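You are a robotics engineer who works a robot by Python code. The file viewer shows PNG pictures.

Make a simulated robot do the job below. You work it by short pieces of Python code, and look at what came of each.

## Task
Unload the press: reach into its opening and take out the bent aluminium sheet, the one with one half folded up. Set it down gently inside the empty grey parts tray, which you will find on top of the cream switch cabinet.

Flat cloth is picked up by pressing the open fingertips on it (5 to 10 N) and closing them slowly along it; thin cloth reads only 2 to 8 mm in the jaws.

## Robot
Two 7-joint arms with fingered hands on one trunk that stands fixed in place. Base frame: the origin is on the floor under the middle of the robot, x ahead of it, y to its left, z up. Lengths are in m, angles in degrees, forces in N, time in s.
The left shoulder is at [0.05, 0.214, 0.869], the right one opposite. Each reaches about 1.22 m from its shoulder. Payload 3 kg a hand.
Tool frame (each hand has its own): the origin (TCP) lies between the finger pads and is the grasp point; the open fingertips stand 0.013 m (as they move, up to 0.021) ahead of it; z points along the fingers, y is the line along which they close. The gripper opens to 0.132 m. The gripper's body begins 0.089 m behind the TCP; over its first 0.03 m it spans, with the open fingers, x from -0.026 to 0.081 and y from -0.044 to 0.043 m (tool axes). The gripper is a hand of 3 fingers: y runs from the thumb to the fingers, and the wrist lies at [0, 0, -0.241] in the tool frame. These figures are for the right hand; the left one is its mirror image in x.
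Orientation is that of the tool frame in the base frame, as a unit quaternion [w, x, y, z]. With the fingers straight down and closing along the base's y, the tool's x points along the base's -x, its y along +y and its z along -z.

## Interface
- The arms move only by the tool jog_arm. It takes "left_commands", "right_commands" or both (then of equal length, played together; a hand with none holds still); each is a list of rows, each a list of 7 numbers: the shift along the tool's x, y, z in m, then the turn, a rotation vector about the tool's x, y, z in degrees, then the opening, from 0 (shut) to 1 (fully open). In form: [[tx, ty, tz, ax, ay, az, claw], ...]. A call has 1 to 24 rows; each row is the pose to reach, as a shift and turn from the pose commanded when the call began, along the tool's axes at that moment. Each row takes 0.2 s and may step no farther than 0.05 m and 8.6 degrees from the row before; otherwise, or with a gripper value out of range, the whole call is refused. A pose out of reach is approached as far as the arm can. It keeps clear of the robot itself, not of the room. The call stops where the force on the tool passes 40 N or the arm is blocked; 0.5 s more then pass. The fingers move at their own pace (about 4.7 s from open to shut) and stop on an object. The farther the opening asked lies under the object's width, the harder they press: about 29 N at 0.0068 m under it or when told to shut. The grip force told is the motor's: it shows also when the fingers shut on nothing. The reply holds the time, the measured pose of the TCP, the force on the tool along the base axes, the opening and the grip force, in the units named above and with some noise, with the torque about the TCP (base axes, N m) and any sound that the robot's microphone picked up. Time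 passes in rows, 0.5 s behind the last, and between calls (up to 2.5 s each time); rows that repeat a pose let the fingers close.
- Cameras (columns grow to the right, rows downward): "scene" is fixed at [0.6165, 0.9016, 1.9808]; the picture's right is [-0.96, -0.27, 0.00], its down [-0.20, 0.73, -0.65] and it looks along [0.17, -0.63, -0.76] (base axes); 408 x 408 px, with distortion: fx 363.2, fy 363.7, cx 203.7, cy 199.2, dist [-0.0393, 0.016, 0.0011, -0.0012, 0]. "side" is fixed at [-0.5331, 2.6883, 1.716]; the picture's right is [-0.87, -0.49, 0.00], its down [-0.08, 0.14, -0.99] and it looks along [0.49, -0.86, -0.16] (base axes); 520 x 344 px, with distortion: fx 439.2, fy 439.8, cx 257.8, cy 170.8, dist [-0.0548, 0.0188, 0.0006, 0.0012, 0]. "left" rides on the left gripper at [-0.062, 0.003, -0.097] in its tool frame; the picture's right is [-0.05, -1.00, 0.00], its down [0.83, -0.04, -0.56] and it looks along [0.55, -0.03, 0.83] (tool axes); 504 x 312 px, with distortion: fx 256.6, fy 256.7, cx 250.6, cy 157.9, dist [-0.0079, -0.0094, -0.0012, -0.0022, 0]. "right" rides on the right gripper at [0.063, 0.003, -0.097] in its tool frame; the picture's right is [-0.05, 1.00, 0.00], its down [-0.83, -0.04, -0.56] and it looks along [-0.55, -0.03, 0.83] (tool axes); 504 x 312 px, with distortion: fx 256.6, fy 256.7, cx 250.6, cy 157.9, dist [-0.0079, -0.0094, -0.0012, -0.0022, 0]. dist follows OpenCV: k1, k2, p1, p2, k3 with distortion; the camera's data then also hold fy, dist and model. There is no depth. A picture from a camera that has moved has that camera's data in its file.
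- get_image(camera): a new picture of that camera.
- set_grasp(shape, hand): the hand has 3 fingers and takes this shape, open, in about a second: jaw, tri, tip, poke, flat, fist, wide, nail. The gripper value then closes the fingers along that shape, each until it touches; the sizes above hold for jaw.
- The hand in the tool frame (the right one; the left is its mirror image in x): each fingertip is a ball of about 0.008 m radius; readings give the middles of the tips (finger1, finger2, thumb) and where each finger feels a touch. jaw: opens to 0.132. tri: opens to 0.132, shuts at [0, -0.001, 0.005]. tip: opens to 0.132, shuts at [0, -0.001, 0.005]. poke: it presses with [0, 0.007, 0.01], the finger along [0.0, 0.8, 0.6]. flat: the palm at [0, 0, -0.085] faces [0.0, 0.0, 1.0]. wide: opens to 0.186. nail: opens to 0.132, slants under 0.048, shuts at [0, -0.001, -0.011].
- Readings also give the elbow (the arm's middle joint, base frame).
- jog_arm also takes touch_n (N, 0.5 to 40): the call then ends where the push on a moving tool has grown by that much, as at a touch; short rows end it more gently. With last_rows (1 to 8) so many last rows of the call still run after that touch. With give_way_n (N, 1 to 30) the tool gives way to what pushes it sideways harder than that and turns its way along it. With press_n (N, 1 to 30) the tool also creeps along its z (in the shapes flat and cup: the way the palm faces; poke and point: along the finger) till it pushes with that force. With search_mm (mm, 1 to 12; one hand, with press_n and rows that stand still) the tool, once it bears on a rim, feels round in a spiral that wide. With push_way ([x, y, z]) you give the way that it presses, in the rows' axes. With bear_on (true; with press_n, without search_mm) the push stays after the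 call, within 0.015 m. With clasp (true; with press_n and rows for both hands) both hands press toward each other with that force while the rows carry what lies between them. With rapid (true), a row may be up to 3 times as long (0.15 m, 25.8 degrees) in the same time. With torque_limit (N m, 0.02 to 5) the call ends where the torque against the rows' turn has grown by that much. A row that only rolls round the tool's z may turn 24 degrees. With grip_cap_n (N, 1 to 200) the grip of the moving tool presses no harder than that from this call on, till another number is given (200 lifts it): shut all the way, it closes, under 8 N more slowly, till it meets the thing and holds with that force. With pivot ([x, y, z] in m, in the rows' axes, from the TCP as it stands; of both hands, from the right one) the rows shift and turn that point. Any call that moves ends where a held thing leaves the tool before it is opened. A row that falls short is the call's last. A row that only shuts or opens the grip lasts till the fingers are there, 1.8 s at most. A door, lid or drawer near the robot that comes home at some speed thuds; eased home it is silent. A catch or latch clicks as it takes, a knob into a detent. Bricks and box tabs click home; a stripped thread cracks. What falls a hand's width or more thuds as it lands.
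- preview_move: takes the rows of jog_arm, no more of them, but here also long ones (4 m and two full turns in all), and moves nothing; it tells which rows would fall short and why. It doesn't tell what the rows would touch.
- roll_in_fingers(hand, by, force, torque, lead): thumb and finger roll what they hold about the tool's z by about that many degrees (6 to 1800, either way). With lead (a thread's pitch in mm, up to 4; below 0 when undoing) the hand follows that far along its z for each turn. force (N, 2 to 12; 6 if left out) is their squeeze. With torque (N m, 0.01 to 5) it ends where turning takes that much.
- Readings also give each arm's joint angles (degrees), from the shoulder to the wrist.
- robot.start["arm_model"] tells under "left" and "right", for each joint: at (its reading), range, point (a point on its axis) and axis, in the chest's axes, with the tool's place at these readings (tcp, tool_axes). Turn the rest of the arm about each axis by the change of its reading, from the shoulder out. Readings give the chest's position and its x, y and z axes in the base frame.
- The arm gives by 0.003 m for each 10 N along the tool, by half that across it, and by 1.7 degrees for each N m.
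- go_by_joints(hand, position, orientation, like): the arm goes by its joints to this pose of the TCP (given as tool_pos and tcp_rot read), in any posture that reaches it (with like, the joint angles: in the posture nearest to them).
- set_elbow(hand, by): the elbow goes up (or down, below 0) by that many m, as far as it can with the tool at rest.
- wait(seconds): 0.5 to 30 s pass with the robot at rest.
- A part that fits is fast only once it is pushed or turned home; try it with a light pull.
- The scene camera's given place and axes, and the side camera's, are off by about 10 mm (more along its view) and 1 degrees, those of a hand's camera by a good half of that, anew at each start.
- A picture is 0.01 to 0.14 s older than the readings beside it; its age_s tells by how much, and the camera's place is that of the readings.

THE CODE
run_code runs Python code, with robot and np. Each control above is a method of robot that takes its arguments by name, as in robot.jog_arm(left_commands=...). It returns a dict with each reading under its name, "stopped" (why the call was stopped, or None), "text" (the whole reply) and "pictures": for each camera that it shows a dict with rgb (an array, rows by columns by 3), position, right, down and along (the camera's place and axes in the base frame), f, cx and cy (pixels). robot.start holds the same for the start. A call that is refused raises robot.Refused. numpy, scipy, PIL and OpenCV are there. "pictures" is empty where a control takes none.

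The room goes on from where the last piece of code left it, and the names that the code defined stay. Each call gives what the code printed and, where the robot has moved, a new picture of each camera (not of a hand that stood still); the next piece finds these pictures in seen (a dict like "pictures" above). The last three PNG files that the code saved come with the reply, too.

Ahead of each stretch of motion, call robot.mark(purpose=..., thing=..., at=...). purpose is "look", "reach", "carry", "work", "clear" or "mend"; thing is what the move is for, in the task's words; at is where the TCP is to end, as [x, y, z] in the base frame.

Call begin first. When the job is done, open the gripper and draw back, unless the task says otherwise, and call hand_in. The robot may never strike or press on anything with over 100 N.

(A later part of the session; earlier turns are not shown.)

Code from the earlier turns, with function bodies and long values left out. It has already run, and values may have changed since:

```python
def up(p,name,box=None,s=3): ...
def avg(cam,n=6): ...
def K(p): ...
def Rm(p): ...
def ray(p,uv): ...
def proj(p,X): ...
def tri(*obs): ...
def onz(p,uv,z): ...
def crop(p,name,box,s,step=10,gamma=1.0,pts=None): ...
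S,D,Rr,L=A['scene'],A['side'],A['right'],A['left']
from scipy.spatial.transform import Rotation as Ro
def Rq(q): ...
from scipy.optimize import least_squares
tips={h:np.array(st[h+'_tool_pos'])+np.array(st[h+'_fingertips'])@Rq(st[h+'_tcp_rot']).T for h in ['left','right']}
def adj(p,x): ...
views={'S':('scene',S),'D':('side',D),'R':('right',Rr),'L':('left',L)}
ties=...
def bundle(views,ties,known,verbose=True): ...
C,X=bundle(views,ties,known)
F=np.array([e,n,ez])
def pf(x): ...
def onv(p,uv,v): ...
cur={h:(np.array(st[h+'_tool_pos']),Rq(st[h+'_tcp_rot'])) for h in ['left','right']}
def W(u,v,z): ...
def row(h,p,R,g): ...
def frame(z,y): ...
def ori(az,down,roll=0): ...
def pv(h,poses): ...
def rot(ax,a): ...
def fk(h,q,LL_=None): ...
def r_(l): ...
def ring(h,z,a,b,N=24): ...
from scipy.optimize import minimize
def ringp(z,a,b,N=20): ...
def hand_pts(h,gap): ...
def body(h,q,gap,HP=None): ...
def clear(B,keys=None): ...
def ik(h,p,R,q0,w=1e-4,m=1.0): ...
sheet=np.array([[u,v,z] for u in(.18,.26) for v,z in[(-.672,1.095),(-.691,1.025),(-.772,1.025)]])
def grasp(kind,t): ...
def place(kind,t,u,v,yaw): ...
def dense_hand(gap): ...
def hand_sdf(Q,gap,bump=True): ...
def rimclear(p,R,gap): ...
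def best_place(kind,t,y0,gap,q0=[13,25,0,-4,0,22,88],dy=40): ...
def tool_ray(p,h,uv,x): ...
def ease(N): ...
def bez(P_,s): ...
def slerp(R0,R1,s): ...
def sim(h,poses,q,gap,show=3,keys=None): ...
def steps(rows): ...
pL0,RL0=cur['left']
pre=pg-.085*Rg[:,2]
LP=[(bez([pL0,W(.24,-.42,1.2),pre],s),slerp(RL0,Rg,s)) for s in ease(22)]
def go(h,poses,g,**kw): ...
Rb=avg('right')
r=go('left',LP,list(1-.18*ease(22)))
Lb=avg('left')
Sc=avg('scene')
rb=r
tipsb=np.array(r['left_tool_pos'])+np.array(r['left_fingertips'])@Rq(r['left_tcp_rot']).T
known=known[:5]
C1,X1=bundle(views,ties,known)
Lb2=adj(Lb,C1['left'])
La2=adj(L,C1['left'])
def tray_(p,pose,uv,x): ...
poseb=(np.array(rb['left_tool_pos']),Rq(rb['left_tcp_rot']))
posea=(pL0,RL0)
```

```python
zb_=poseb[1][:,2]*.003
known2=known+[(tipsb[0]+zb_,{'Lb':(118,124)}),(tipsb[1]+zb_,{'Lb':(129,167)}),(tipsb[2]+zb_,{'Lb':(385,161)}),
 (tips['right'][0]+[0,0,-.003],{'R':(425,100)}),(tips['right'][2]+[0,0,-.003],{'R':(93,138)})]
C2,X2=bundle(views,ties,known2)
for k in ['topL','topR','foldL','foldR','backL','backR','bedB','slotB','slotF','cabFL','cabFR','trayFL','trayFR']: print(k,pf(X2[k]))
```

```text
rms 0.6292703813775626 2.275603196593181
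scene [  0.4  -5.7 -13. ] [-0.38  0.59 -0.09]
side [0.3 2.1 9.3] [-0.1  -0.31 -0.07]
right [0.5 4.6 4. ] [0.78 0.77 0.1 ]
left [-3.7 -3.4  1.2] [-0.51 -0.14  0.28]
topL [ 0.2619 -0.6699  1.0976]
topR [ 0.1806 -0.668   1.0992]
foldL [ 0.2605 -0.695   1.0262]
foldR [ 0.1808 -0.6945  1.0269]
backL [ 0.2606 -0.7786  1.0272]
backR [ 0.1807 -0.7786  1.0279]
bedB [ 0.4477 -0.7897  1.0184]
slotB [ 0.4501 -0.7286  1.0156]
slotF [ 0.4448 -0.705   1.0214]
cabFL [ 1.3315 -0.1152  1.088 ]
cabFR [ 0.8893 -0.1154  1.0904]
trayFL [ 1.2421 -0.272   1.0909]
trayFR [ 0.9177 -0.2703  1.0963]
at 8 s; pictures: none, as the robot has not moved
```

```python
lean=np.radians(20);fd=np.array([0,-np.sin(lean),-np.cos(lean)]);top=np.array([.221,-.670,1.099])
sheet=np.array([[u,v,z] for u in(.181,.261) for v,z in[(-.669,1.0985),(-.695,1.025),(-.7786,1.025)]])
t=np.radians(33);zt=np.array([0,-np.cos(t),-np.sin(t)]);Rgp=frame(zt,[1,0,0]);a=np.pi/2-lean-t
pgp=top+fd*(.007+.024/np.sin(a))-Rgp[:,0]*.012+zt*.002
pg=F.T@pgp;Rg=F.T@Rgp;print(pgp)
p0,R0=cur['left']
robot.mark(purpose='reach',thing='bent aluminium sheet',at=pg.tolist())
r=go('left',[(p0+(pg-p0)*s,slerp(R0,Rg,s)) for s in ease(8)],.82)
Lc=avg('left');Rc=avg('right')
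tipsc=np.array(r['left_tool_pos'])+np.array(r['left_fingertips'])@Rq(r['left_tcp_rot']).T
crop(adj(Lc,C2['left']),'a.png',(0,0,504,312),3,step=20,gamma=.6,pts=np.vstack([tipsc,sheet@F]))
crop(adj(Rc,C2['right']),'b.png',(215,200,400,312),7,gamma=.6,pts=np.vstack([tipsc,sheet@F]))
```

```text
[ 0.221      -0.6942467   1.06392258]
time: 9.6
left_tool_pos: [0.6368, -0.3584, 1.0641]
left_tcp_rot: [0.437, 0.352, 0.806, -0.189]
left_wrist_force: [-0.7, 0.2, -0.3]
left_moment: [-0.01, 0.01, 0.03]
left_finger_gap: 0.1074
left_finger_force: 0.2
left_shape: jaw
left_fingertips: [[-0.0121, 0.0609, 0.005], [0.0121, 0.0622, 0.0057], [0.0003, -0.0634, 0.0034]]
left_joint angles: [-45.4, 10.3, 2.3, 22.3, 20.0, 1.0, 64.4]
left_elbow: [0.3211, -0.0296, 1.3471]
right_tool_pos: [0.3445, -0.3925, 1.1594]
right_tcp_rot: [0.001, 0.001, 1.0, 0.001]
right_wrist_force: [-0.3, -0.5, 0.1]
right_moment: [0.0, -0.03, -0.01]
right_finger_gap: 0.132
right_finger_force: 0.0
right_shape: jaw
right_fingertips: [[0.0119, 0.0745, 0.0047], [-0.0121, 0.0738, 0.0052], [0.0005, -0.0748, 0.0042]]
right_joint angles: [12.6, -3.4, 12.9, 23.2, -25.7, 32.6, -101.4]
right_elbow: [0.1005, -0.3404, 1.4809]
left joints allow a turn about the tool's z of: [310.0, -150.0]
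chest position: [-0.0024, -0.0003, 0.9537]
chest axes: [[1.0, 0.0, 0.0], [0.0, 1.0, 0.0], [0.0, 0.0, 1.0]]
pf [ 0.2213 -0.6964  1.0641] err [ 0.0003 -0.0022  0.0002] [-0.02  0.14  0.19]
at 10 s; pictures: scene, left, side, a.png, b.png
```

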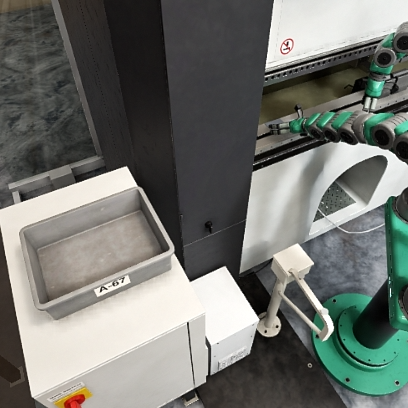

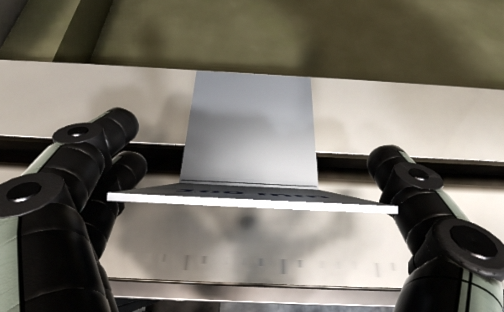

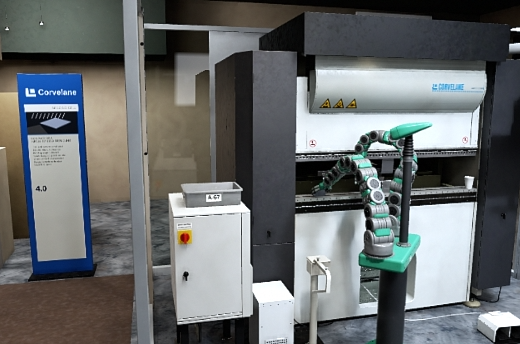

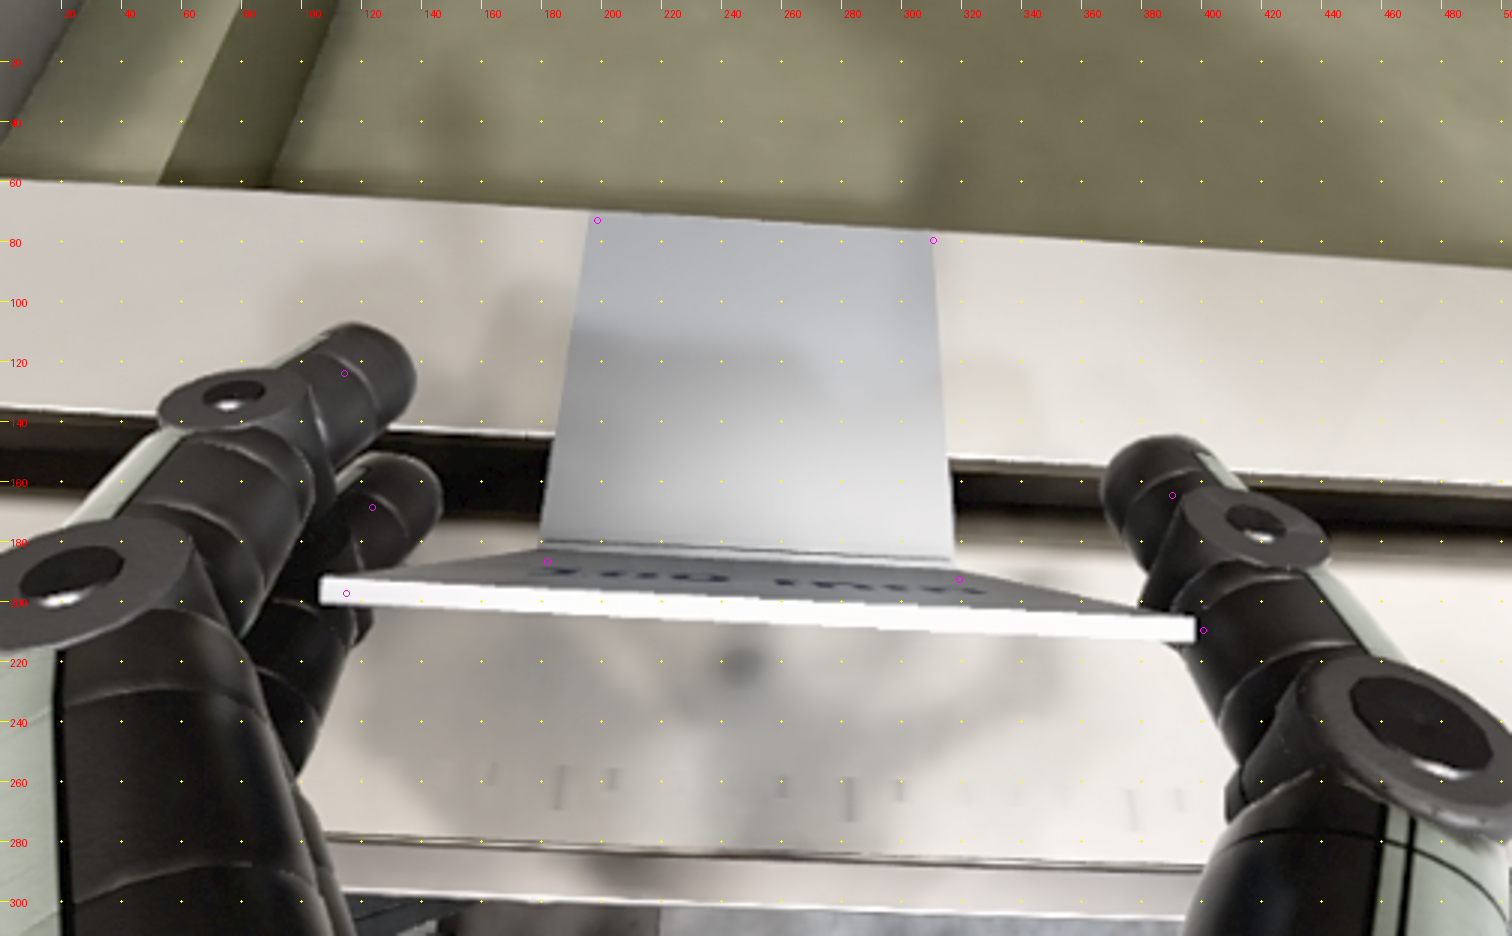

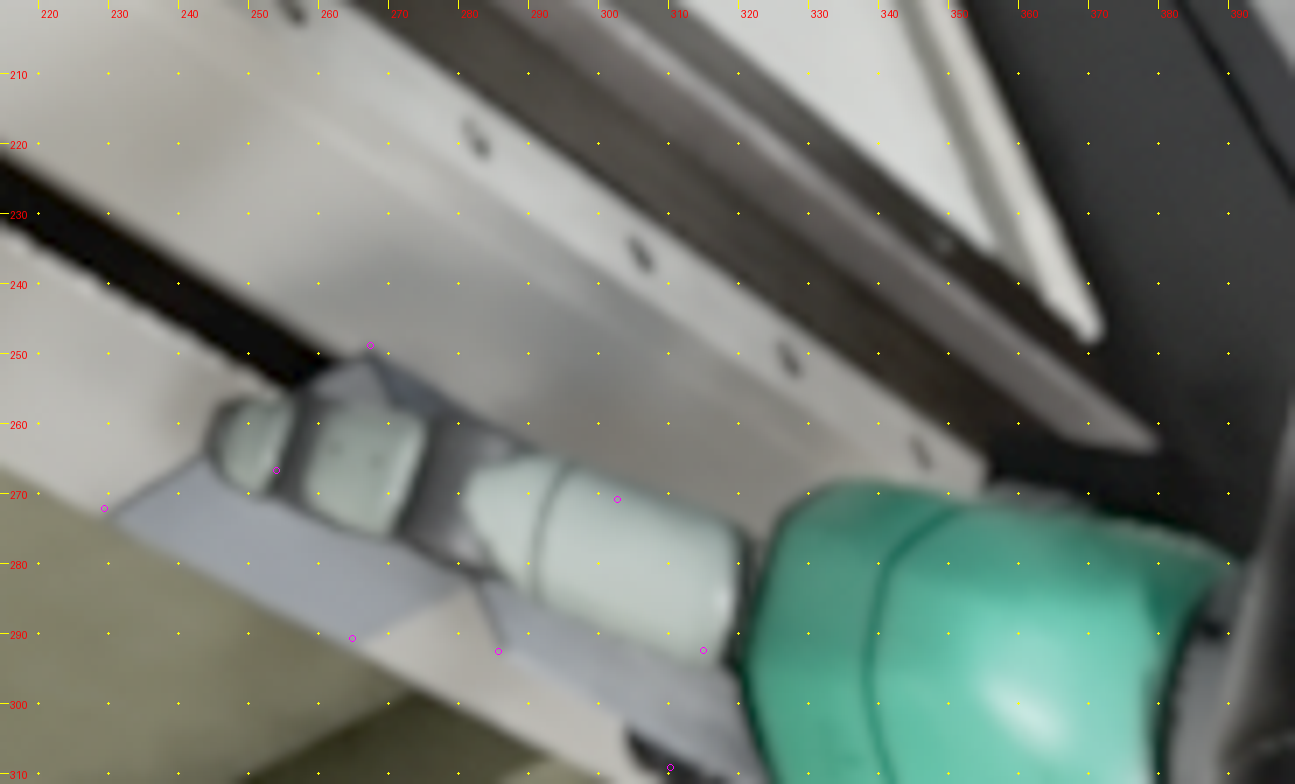

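```python
r=go('left',[cur['left']]*2,0.0,grip_cap_n=15)
```

```text
time: 13.3
left_tool_pos: [0.6367, -0.3578, 1.0642]
left_tcp_rot: [0.44, 0.348, 0.805, -0.191]
left_wrist_force: [1.7, 0.5, 3.1]
left_mean force: [0.17, 0.04, 0.31]
left_moment: [-0.27, -0.04, 0.09]
left_finger_gap: 0.0401
left_finger_force: 14.7
left_shape: jaw
left_fingertips: [[-0.0117, 0.0137, 0.002], [0.0124, 0.0273, 0.0039], [-0.0001, -0.0281, 0.0024]]
left_touch: [[-0.0141, 0.0363, -0.0491], [0.0155, 0.0345, -0.0098], [0.0039, -0.0443, -0.039]]
left_joint angles: [-45.7, 10.3, 2.7, 22.4, 19.9, 0.7, 64.2]
left_elbow: [0.3223, -0.0284, 1.3486]
right_tool_pos: [0.3445, -0.3924, 1.1594]
right_tcp_rot: [0.001, 0.001, 1.0, 0.001]
right_wrist_force: [0.5, 0.2, 0.9]
right_mean force: [-0.12, -0.01, 0.0]
right_moment: [-0.01, 0.03, 0.01]
right_finger_gap: 0.132
right_finger_force: 0.1
right_shape: jaw
right_fingertips: [[0.0119, 0.0745, 0.0047], [-0.0121, 0.0738, 0.0052], [0.0005, -0.0748, 0.0042]]
right_joint angles: [12.6, -3.4, 13.0, 23.2, -25.7, 32.6, -101.5]
right_elbow: [0.1005, -0.3404, 1.4809]
left joints allow a turn about the tool's z of: [310.0, -150.0]
chest position: [-0.0024, -0.0003, 0.9537]
chest axes: [[1.0, 0.0001, 0.0], [-0.0001, 1.0, 0.0], [0.0, 0.0, 1.0]]
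pf [ 0.2216 -0.6959  1.0642] err [ 0.0006 -0.0017  0.0003] [-0.13 -0.35 -0.17]
at 13 s; pictures: scene, left, side
```

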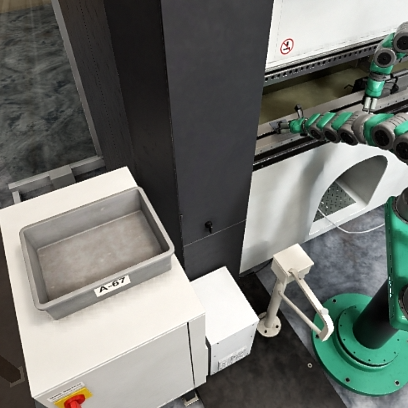

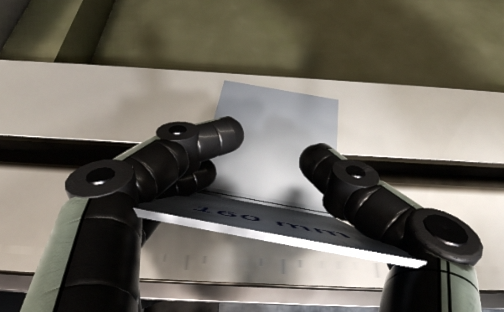

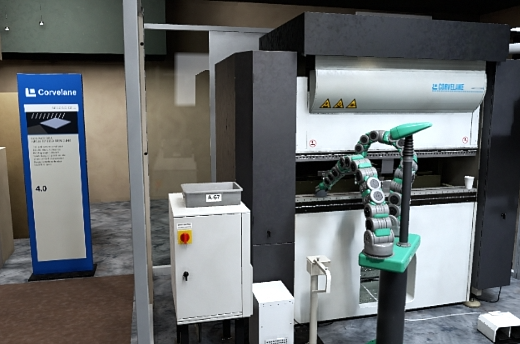

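```python
g=robot.get_image(camera='left');print(g['text'])
Ld=avg('left');Rd=avg('right');Sd=avg('scene')
crop(adj(Ld,C2['left']),'a.png',(100,60,460,312),4,step=20,gamma=.6,pts=sheet@F)
crop(adj(Rd,C2['right']),'b.png',(215,200,400,312),7,gamma=.6,pts=sheet@F)
crop(adj(Sd,C2['scene']),'c.png',(250,95,330,155),12,gamma=.8,pts=sheet@F)
```

```text
taken
at 13 s; pictures: a.png, b.png, c.png
```

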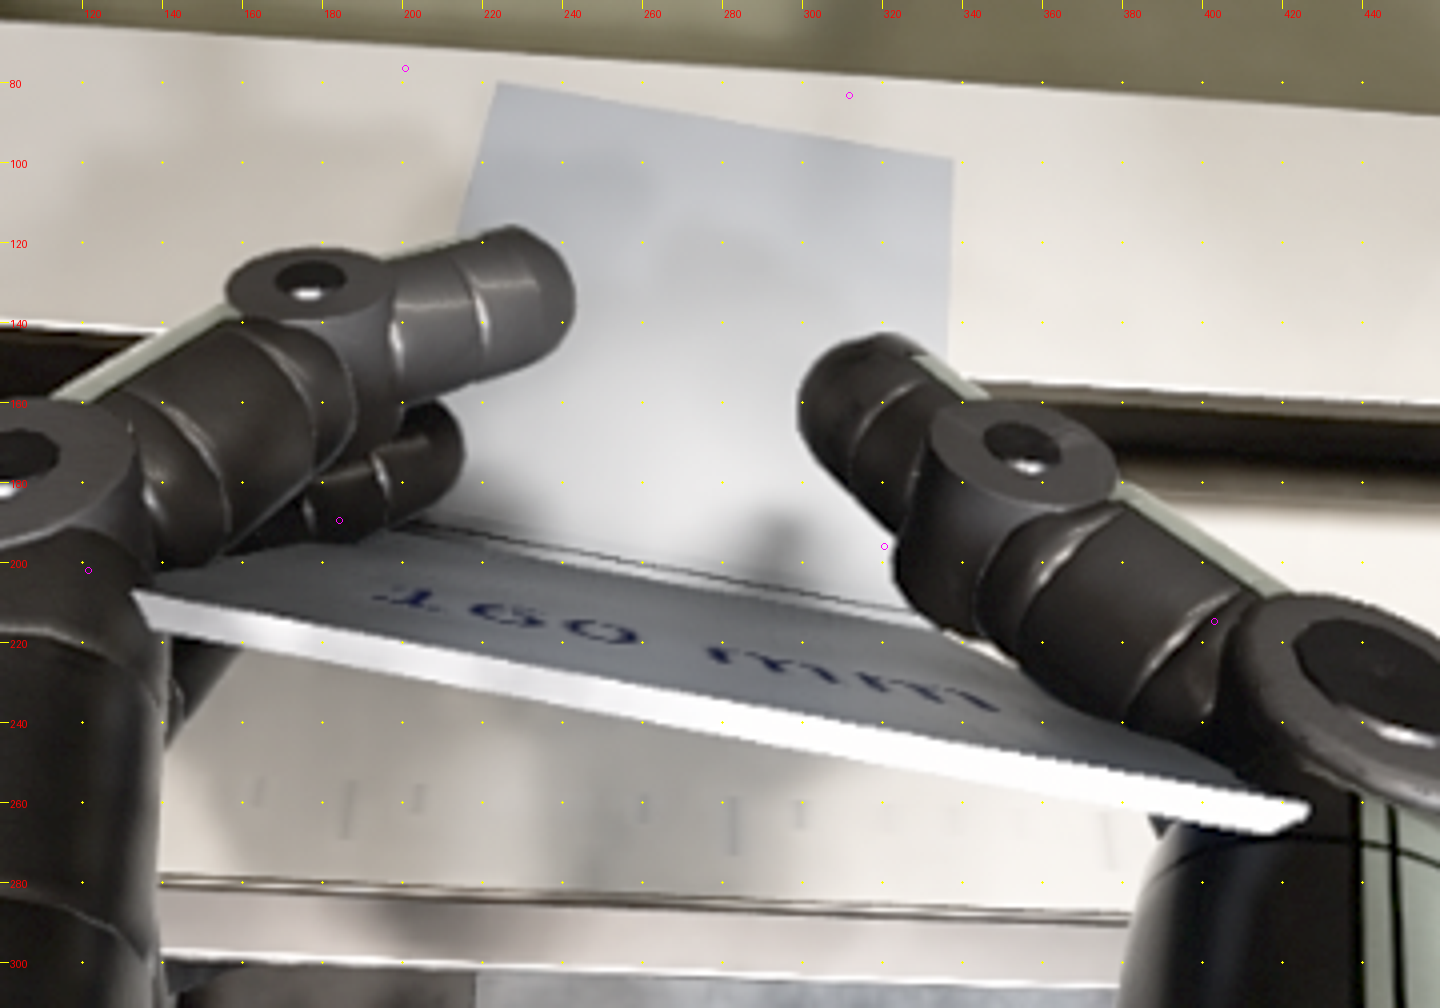

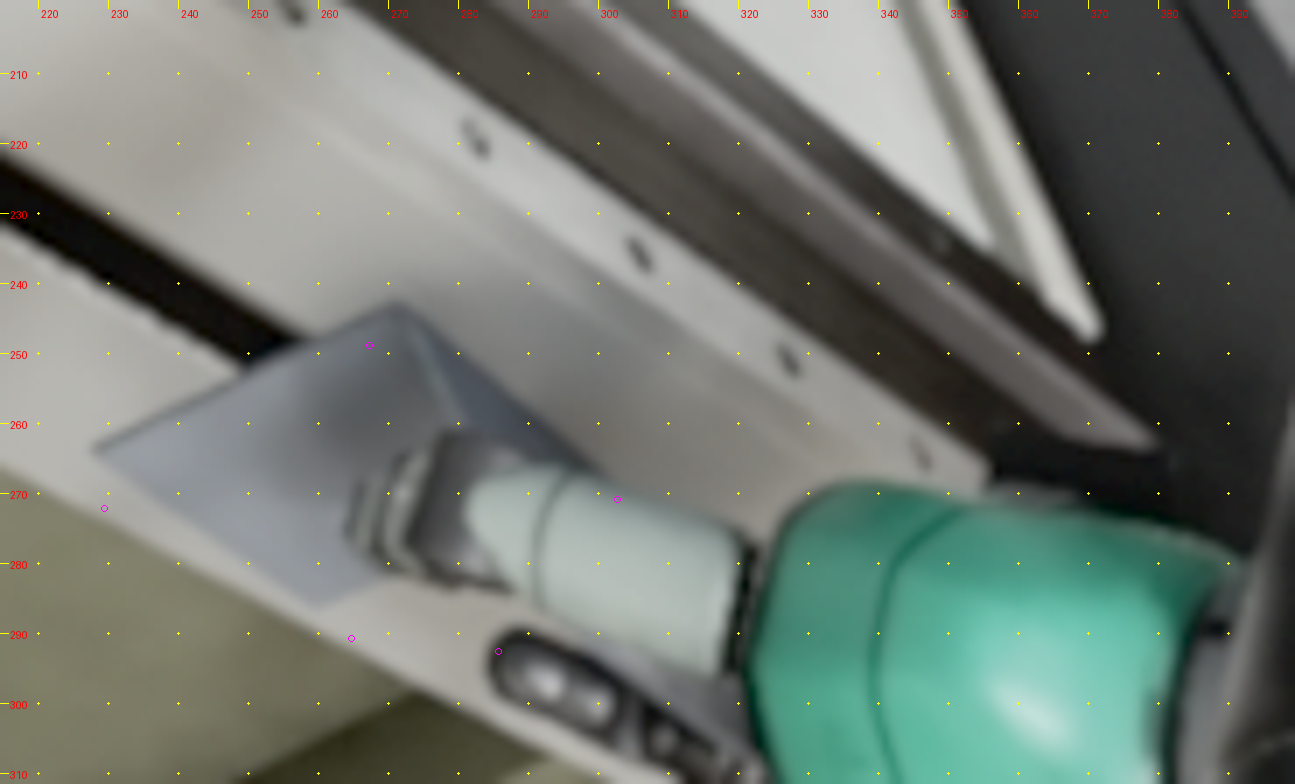

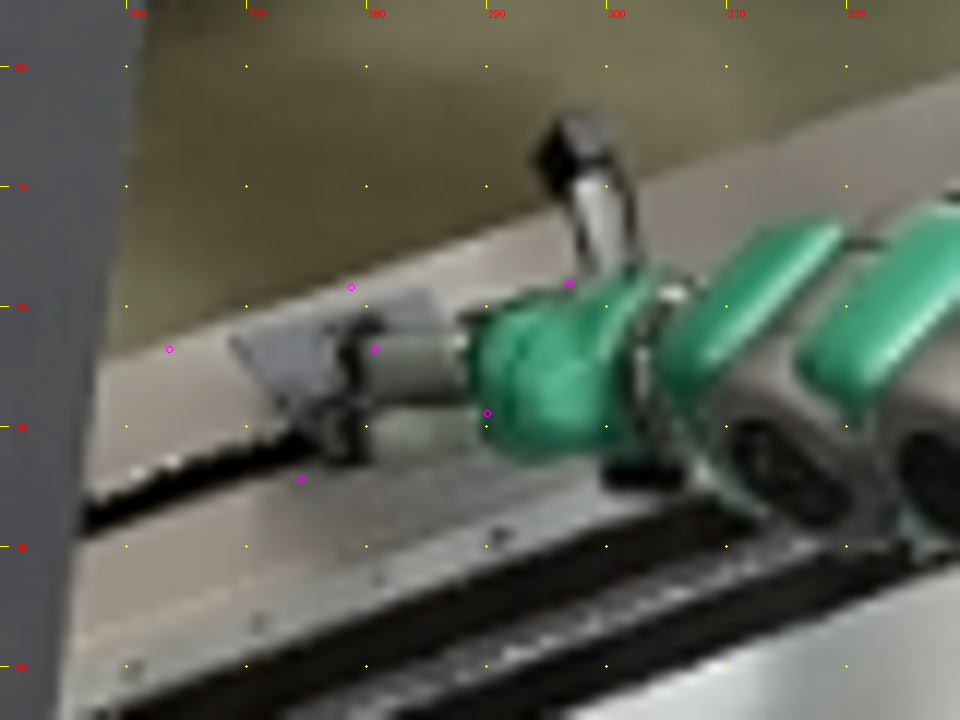

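```python
p0,R0=cur['left'];p1=p0+W(0,.005,.03)
robot.mark(purpose='carry',thing='bent aluminium sheet',at=p1.tolist())
r=go('left',[(bez([p0,p0+[0,0,.02],p1],s),R0) for s in ease(5)],0.0)
Le=avg('left');Re=avg('right');Se=avg('scene');re_=r
crop(adj(Le,C2['left']),'a.png',(100,60,460,312),4,step=20,gamma=.6)
crop(adj(Re,C2['right']),'b.png',(215,200,400,312),7,gamma=.6)
crop(adj(Se,C2['scene']),'c.png',(250,90,330,150),12,gamma=.8)
```

```text
time: 14.8
left_tool_pos: [0.6317, -0.3552, 1.094]
left_tcp_rot: [0.438, 0.352, 0.805, -0.19]
left_wrist_force: [-0.2, -0.2, -0.7]
left_moment: [-0.01, -0.01, 0.0]
left_finger_gap: 0.0357
left_finger_force: 14.7
left_shape: jaw
left_fingertips: [[-0.0123, 0.0126, 0.0029], [0.0124, 0.0205, 0.0031], [0.0001, -0.0264, 0.001]]
left_touch: [[-0.0097, 0.0349, -0.0377], [0.0126, 0.0358, -0.0232], [-0.0015, -0.0438, -0.0492]]
left_joint angles: [-43.6, 9.6, 0.4, 21.9, 21.4, 2.4, 65.9]
left_elbow: [0.3076, -0.0288, 1.363]
right_tool_pos: [0.3445, -0.3925, 1.1594]
right_tcp_rot: [0.001, 0.001, 1.0, 0.001]
right_wrist_force: [0.2, 0.8, 0.4]
right_moment: [-0.01, -0.02, 0.02]
right_finger_gap: 0.132
right_finger_force: 0.0
right_shape: jaw
right_fingertips: [[0.0119, 0.0745, 0.0047], [-0.0121, 0.0738, 0.0052], [0.0005, -0.0748, 0.0042]]
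right_joint angles: [12.6, -3.4, 13.0, 23.2, -25.7, 32.6, -101.4]
right_elbow: [0.1005, -0.3404, 1.4809]
left joints allow a turn about the tool's z of: [300.0, -140.0]
chest position: [-0.0024, -0.0003, 0.9537]
chest axes: [[1.0, 0.0, 0.0], [0.0, 1.0, 0.0], [0.0, 0.0, 1.0]]
pf [ 0.2198 -0.6906  1.094 ] err [-0.0012 -0.0013  0.0001] [ 0.06 -0.04  0.2 ]
at 15 s; pictures: scene, left, side, a.png, b.png, c.png
```

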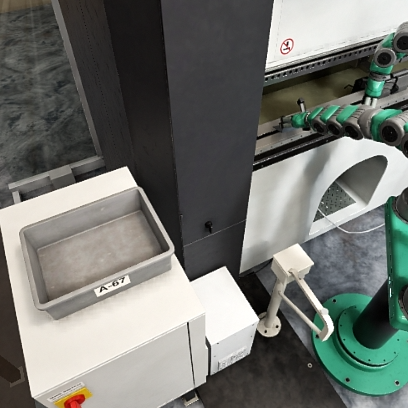

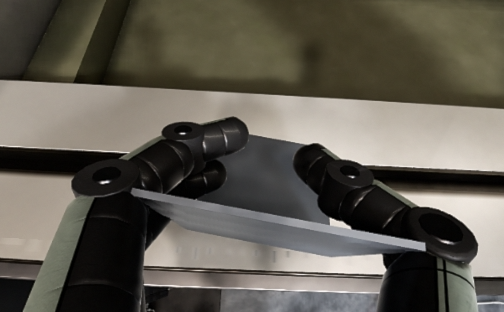

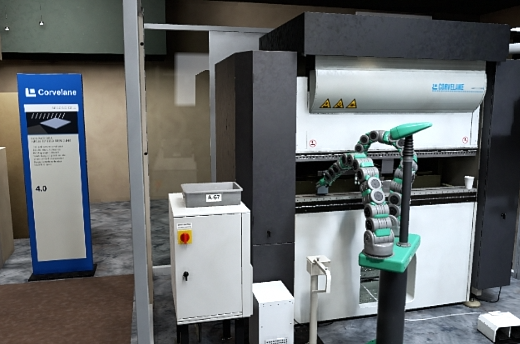

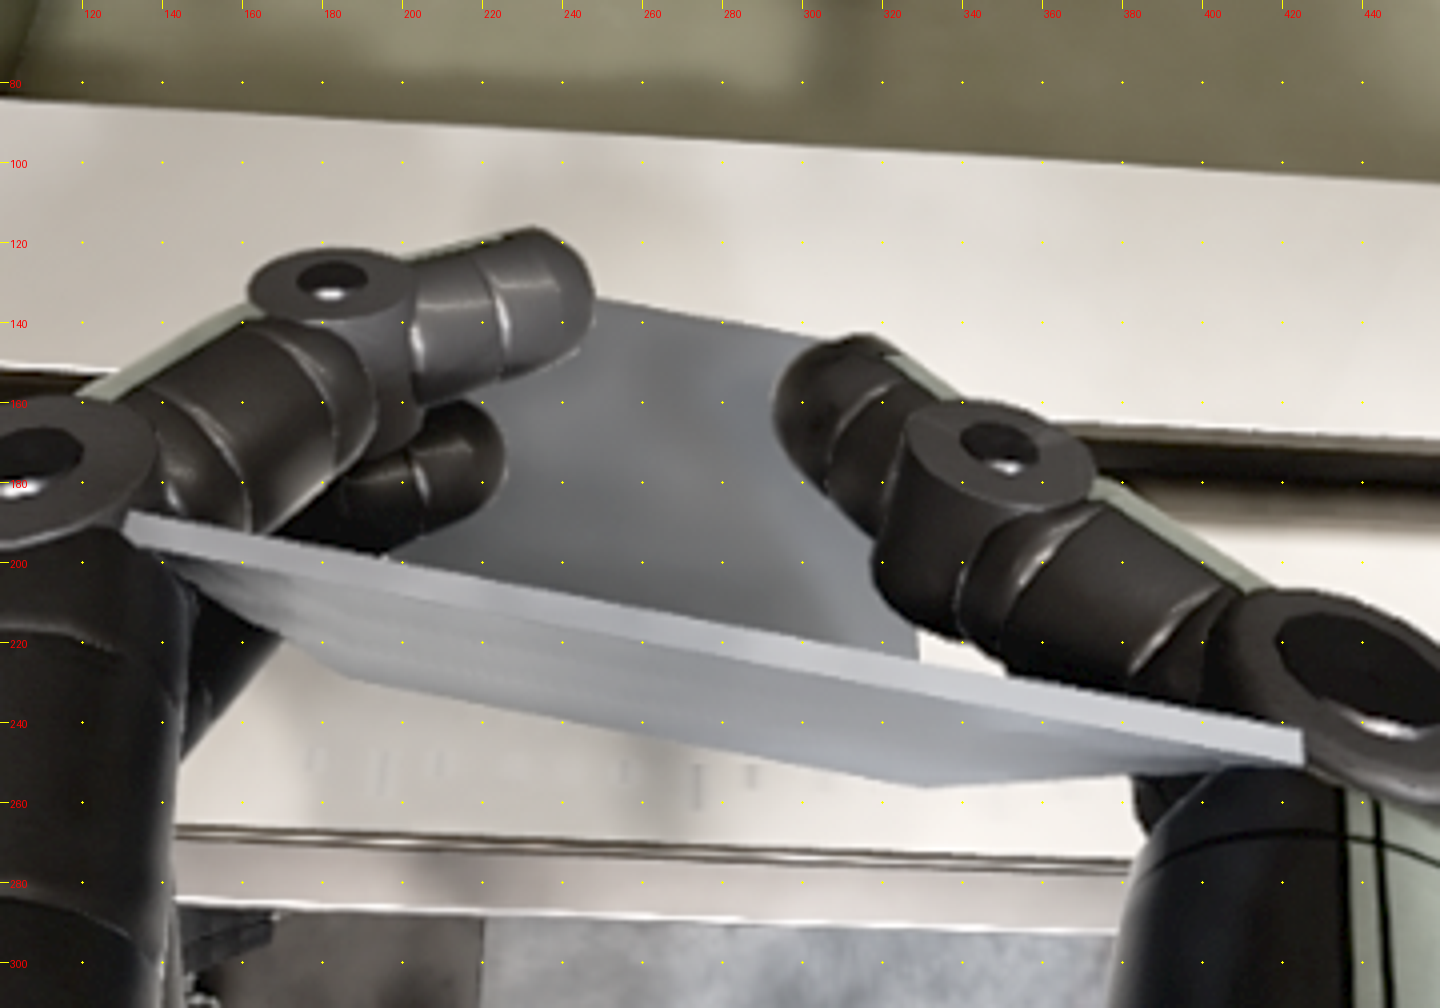

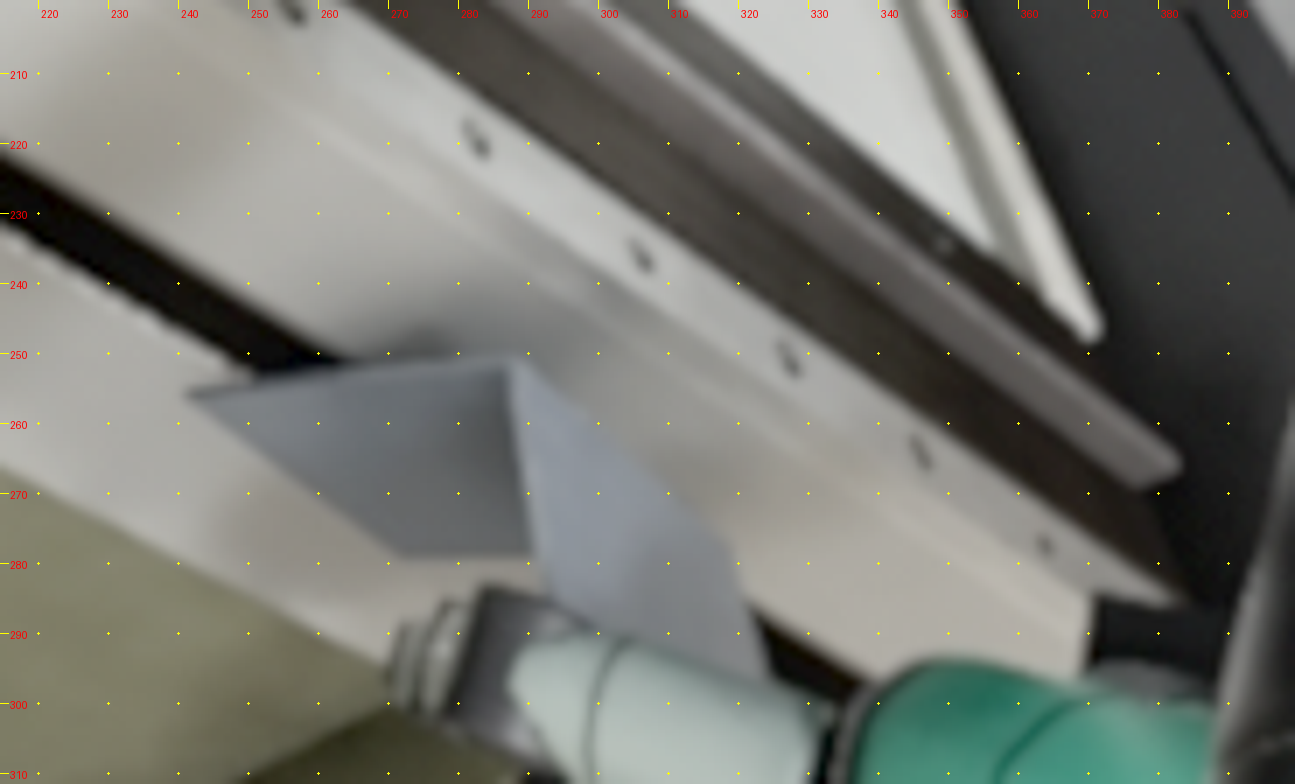

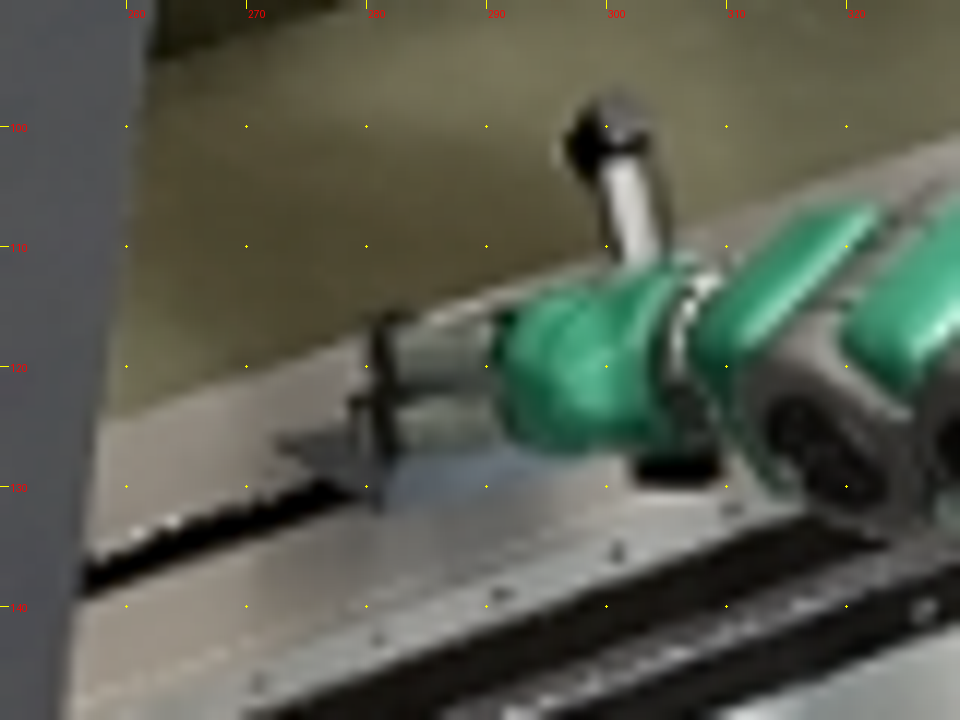

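```python
M={'tL':[.261,-.669,1.0985],'tR':[.181,-.669,1.0985],'fL':[.261,-.695,1.026],'fR':[.181,-.695,1.026],'bL':[.261,-.7786,1.0275],'bR':[.181,-.7786,1.0275]}
c0=np.array([.221,-.695,1.025])
def fit(obs,x0=np.zeros(6)):
    def T(x,k): return c0+x[:3]+Ro.from_euler('xyz',x[3:]).apply(np.array(M[k])-c0)
    s=least_squares(lambda x:np.concatenate([proj(p,F.T@T(x,k))[0]-uv for p,k,uv in obs]),x0)
    print(s.x[:3].round(4),np.degrees(s.x[3:]).round(1),'rms',np.sqrt(np.mean(s.fun**2)).round(2));o={k:T(s.x,k) for k in M}
    print({k:v.round(4).tolist() for k,v in o.items()});return o
a_,b_,c_=adj(Ld,C2['left']),adj(Rd,C2['right']),adj(Sd,C2['scene'])
o1=fit([(a_,'bL',(223.5,80)),(a_,'bR',(338,99)),(a_,'tR',(427,269)),(b_,'bR',(227.5,264)),(b_,'bL',(260,286.5)),(b_,'fR',(271.5,242.5)),(c_,'bL',(268.5,122.7)),(c_,'bR',(284.7,118.5))])
a_,b_,c_=adj(Le,C2['left']),adj(Re,C2['right']),adj(Se,C2['scene'])
o2=fit([(a_,'tL',(130,195)),(a_,'tR',(425.5,251)),(a_,'fL',(186,228.5)),(a_,'fR',(331,256)),(b_,'bR',(241,256)),(b_,'bL',(272,279)),(b_,'fR',(288.5,250)),(b_,'fL',(318.5,277)),(c_,'bL',(272,126.5))])
```

```text
[-0.0069  0.0093 -0.0002] [-0.3 -0.7 -6.8] rms 0.61
{'tL': [0.256, -0.6641, 1.0986], 'tR': [0.1766, -0.6546, 1.0976], 'fL': [0.2538, -0.6905, 1.0263], 'fR': [0.1744, -0.681, 1.0252], 'bL': [0.2438, -0.7735, 1.0282], 'bR': [0.1644, -0.764, 1.0272]}
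[-0.0046  0.0353  0.0279] [18.4  0.7 -8.6] rms 1.37
{'tL': [0.2571, -0.6643, 1.1303], 'tR': [0.178, -0.6523, 1.1313], 'fL': [0.2559, -0.666, 1.0533], 'fR': [0.1768, -0.654, 1.0543], 'bL': [0.2436, -0.7448, 1.0284], 'bR': [0.1645, -0.7328, 1.0294]}
at 15 s; pictures: none, as the robot has not moved
```

```python
p0,R0=cur['left'];p1=p0+W(0,.012,.032)
robot.mark(purpose='carry',thing='bent aluminium sheet',at=p1.tolist())
r=go('left',[(bez([p0,p0+[0,0,.018],p1],s),R0) for s in ease(5)],0.0)
Lf=avg('left');Rf=avg('right');Sf=avg('scene');rf=r
crop(adj(Lf,C2['left']),'a.png',(100,60,460,312),4,step=20,gamma=.6)
crop(adj(Rf,C2['right']),'b.png',(215,200,400,312),7,gamma=.6)
```

```text
time: 16.2
left_tool_pos: [0.623, -0.3456, 1.1279]
left_tcp_rot: [0.439, 0.35, 0.805, -0.189]
left_wrist_force: [0.4, -0.9, -0.5]
left_moment: [-0.02, -0.03, 0.02]
left_finger_gap: 0.035
left_finger_force: 14.9
left_shape: jaw
left_fingertips: [[-0.012, 0.0106, 0.0027], [0.0122, 0.019, 0.0035], [0.0001, -0.0264, 0.001]]
left_touch: [[-0.0099, 0.0352, -0.0387], [0.0128, 0.0361, -0.0269], [-0.0026, -0.0444, -0.0486]]
left_joint angles: [-42.1, 8.5, -0.9, 21.7, 22.3, 3.7, 67.2]
left_elbow: [0.2922, -0.016, 1.382]
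right_tool_pos: [0.3445, -0.3925, 1.1593]
right_tcp_rot: [0.001, 0.001, 1.0, 0.001]
right_wrist_force: [0.1, -1.0, -0.1]
right_moment: [-0.04, 0.03, -0.01]
right_finger_gap: 0.132
right_finger_force: 0.2
right_shape: jaw
right_fingertips: [[0.0119, 0.0745, 0.0047], [-0.0121, 0.0738, 0.0052], [0.0005, -0.0748, 0.0042]]
right_joint angles: [12.6, -3.4, 13.0, 23.2, -25.7, 32.6, -101.5]
right_elbow: [0.1005, -0.3404, 1.4809]
left joints allow a turn about the tool's z of: [290.0, -130.0]
chest position: [-0.0024, -0.0003, 0.9537]
chest axes: [[1.0, 0.0, 0.0], [0.0, 1.0, 0.0], [0.0, 0.0, 1.0]]
pf [ 0.2199 -0.6776  1.1279] err [-0.0011 -0.0004  0.002 ] [-0.18 -0.14  0.09]
at 16 s; pictures: scene, left, side, a.png, b.png
```

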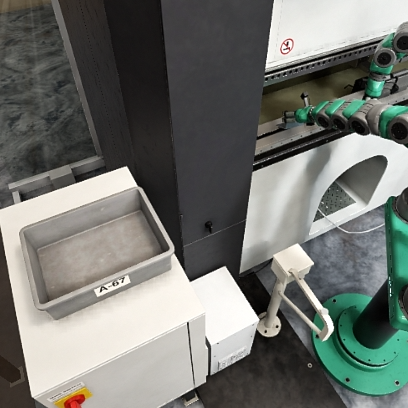

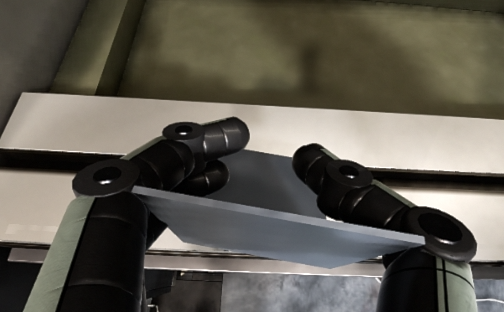

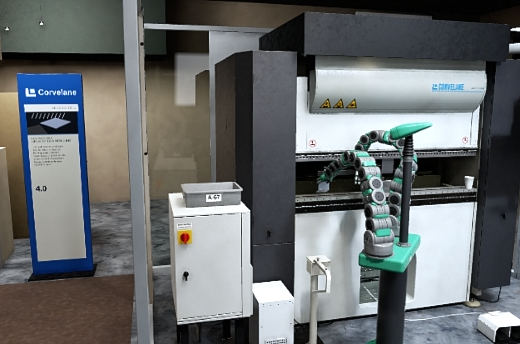

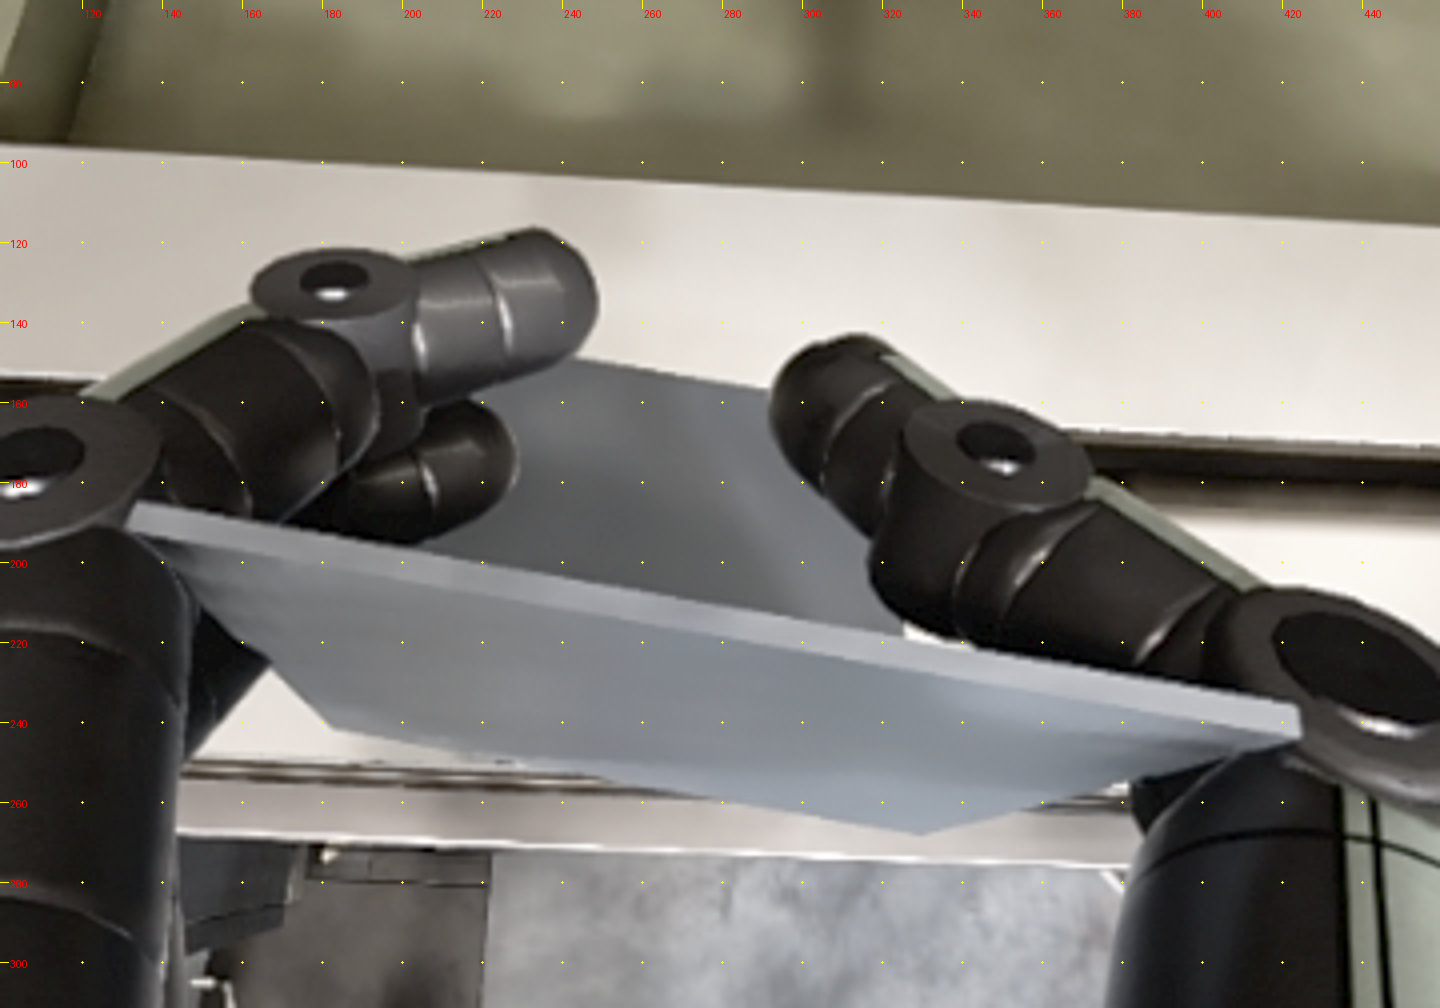

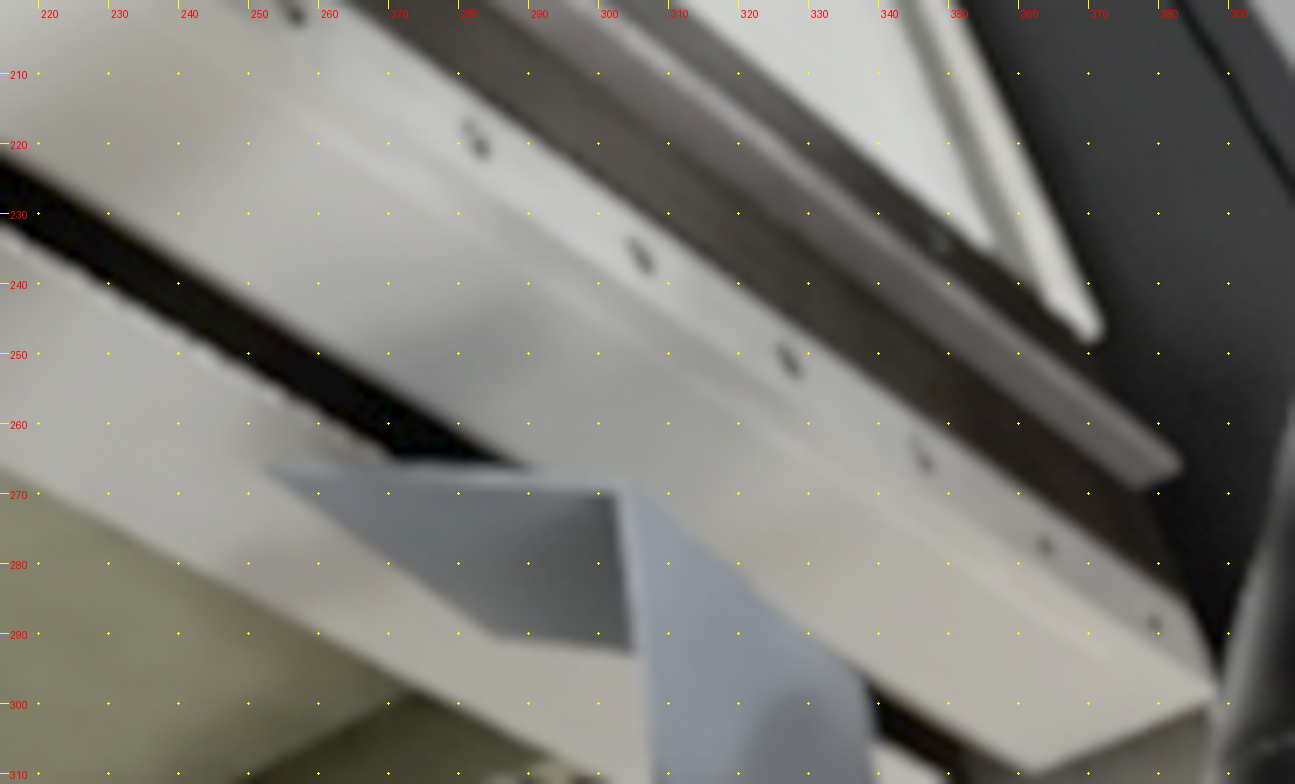

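```python
a_,b_=adj(Lf,C2['left']),adj(Rf,C2['right'])
o3=fit([(a_,'tL',(131.3,191.7)),(a_,'tR',(425,244.3)),(a_,'fL',(182.5,241)),(a_,'fR',(329.5,268)),(b_,'bR',(252.5,266.5)),(b_,'bL',(285,290.3)),(b_,'fR',(305,268)),(b_,'fL',(338,296.5))])
pp=F@np.array(rf['left_tool_pos']);Rp=F@Rq(rf['left_tcp_rot'])
SH=np.array([(o3[k]-pp)@Rp for k in M]);print(SH.round(4))
def best2(SH,t,q0=[13,25,0,-4,0,20,88],floor=1.095):
    cache={}
    def ev(x):
        k=x.tobytes()
        if k not in cache:
            q,c=x[:7]*50,x[7];pts,Rs=fk('left',q);p=F@pts[-1];R=F@Rs[-1];sh=p+SH@R.T
            cache[k]=(np.r_[sh[2:,2].reshape(2,2).mean(1).min()-floor-.0025,sh[4,2]-sh[5,2],.2*(R[2,2]+np.sin(np.radians(t)))],np.r_[rimclear(p,R,.09)-c,sh[:,0]-.935,-.292-sh[:,1],sh[:,1]+.495],sh,p,R)
        return cache[k]
    bd=[((a-d)/50,(a+d)/50) for a,d in zip(q0,[35,10,35,12,30,16,50])]+[(-.1,.1)]
    s=minimize(lambda x:-x[7]*5,np.r_[np.array(q0)/50,0],constraints=[{'type':'eq','fun':lambda x:ev(x)[0]},{'type':'ineq','fun':lambda x:ev(x)[1]}],bounds=bd,method='SLSQP',options={'maxiter':80,'ftol':1e-7})
    E=ev(s.x);print(t,(s.x[:7]*50).round(0),'az',np.degrees(np.arctan2(E[4][1,2],E[4][0,2])).round(1),'clear',((E[1][:8]+s.x[7])*1000).round(0),E[3].round(3),'fold up',(E[2][2:4,2].mean()-floor).round(3),abs(E[0]).max().round(4));return E
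for t in [12,16,20,24,28,33]: best2(SH,t)
piv=np.array([0,0,-.042])
for ex in [15,30]:
    print('extra',ex);S_=(SH-piv)@rot('y',np.radians(ex)).T+piv
    for t in [0,8,16,24]: best2(S_,t)
```

```text
[-0.0037  0.0552  0.0612] [24.   0.4 -8. ] rms 1.27
{'tL': [0.2566, -0.6515, 1.1637], 'tR': [0.1774, -0.6404, 1.1642], 'fL': [0.2569, -0.6458, 1.0869], 'fR': [0.1776, -0.6346, 1.0874], 'bL': [0.2459, -0.722, 1.0542], 'bR': [0.1667, -0.7108, 1.0548]}
[[-0.0158  0.0368 -0.0412]
 [-0.0104 -0.0424 -0.0511]
 [ 0.0518  0.0368 -0.0044]
 [ 0.0573 -0.0423 -0.0143]
 [ 0.0379  0.0257  0.0773]
 [ 0.0433 -0.0535  0.0674]]
12 [15. 28.  0. -3.  2. 11. 90.] az -29.7 clear [-24. -24.  76. 102. -24. -24.  46.  38.] [ 1.114 -0.391  1.152] fold up 0.005 0.0
16 [14. 27.  0. -3.  4. 13. 88.] az -31.3 clear [-8. -8. 61. 89. -8. -7. 38. 39.] [ 1.1   -0.392  1.156] fold up 0.011 0.0
20 [14. 27.  0. -4.  4. 15. 87.] az -31.7 clear [ 6.  6. 46. 77.  6.  6. 32. 34.] [ 1.087 -0.389  1.16 ] fold up 0.017 0.0
24 [14. 26. -0. -4. -2. 17. 93.] az -27.7 clear [17. 16. 33. 72. 18. 16. 21. 20.] [ 1.08  -0.371  1.164] fold up 0.023 0.0
28 [14. 25.  0. -4.  0. 19. 90.] az -29.5 clear [31. 29. 20. 58. 22. 30. 20. 20.] [ 1.061 -0.371  1.167] fold up 0.029 0.0
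33 [15. 25.  0. -4. 10. 22. 79.] az -38.4 clear [31. 47. 20. 40. 27. 48. 20. 20.] [ 1.03  -0.373  1.171] fold up 0.035 0.0
extra 15
0 [11. 31.  1. -7. -2.  8. 94.] az -28.4 clear [-15. -15.  85. 103.  -8.  -7.  72.  55.] [ 1.117 -0.408  1.166] fold up 0.01 0.0
8 [15. 28. -0. -3.  2.  9. 89.] az -29.3 clear [-19. -19.  76. 103. -19. -19.  40.  38.] [ 1.118 -0.39   1.173] fold up 0.021 0.0
16 [14. 26.  0. -3.  5. 13. 85.] az -31.5 clear [12. 12. 49. 82. 12. 12. 32. 35.] [ 1.092 -0.391  1.18 ] fold up 0.033 0.0
24 [13. 25. -0. -4. -0. 18. 89.] az -29.2 clear [38. 34. 28. 66. 33. 37. 28. 28.] [ 1.068 -0.377  1.184] fold up 0.043 0.0
extra 30
0 [13. 32.  1. -9. -2. 10. 91.] az -27.4 clear [-36. -35.  76. 101. -36. -34.  38.  31.] [ 1.118 -0.382  1.19 ] fold up 0.031 0.0
8 [15. 27. -0. -3.  3. 10. 86.] az -30.0 clear [ 1.  1. 67. 97.  1.  1. 35. 36.] [ 1.111 -0.391  1.194] fold up 0.042 0.0
16 [14. 26.  0. -3.  4. 14. 84.] az -31.5 clear [27. 27. 44. 80. 27. 27. 30. 38.] [ 1.087 -0.389  1.197] fold up 0.052 0.0
24 [14. 25.  0. -4.  3. 18. 83.] az -31.7 clear [49. 47. 35. 65. 43. 48. 35. 35.] [ 1.06  -0.379  1.197] fold up 0.061 0.0
at 16 s; pictures: none, as the robot has not moved
```

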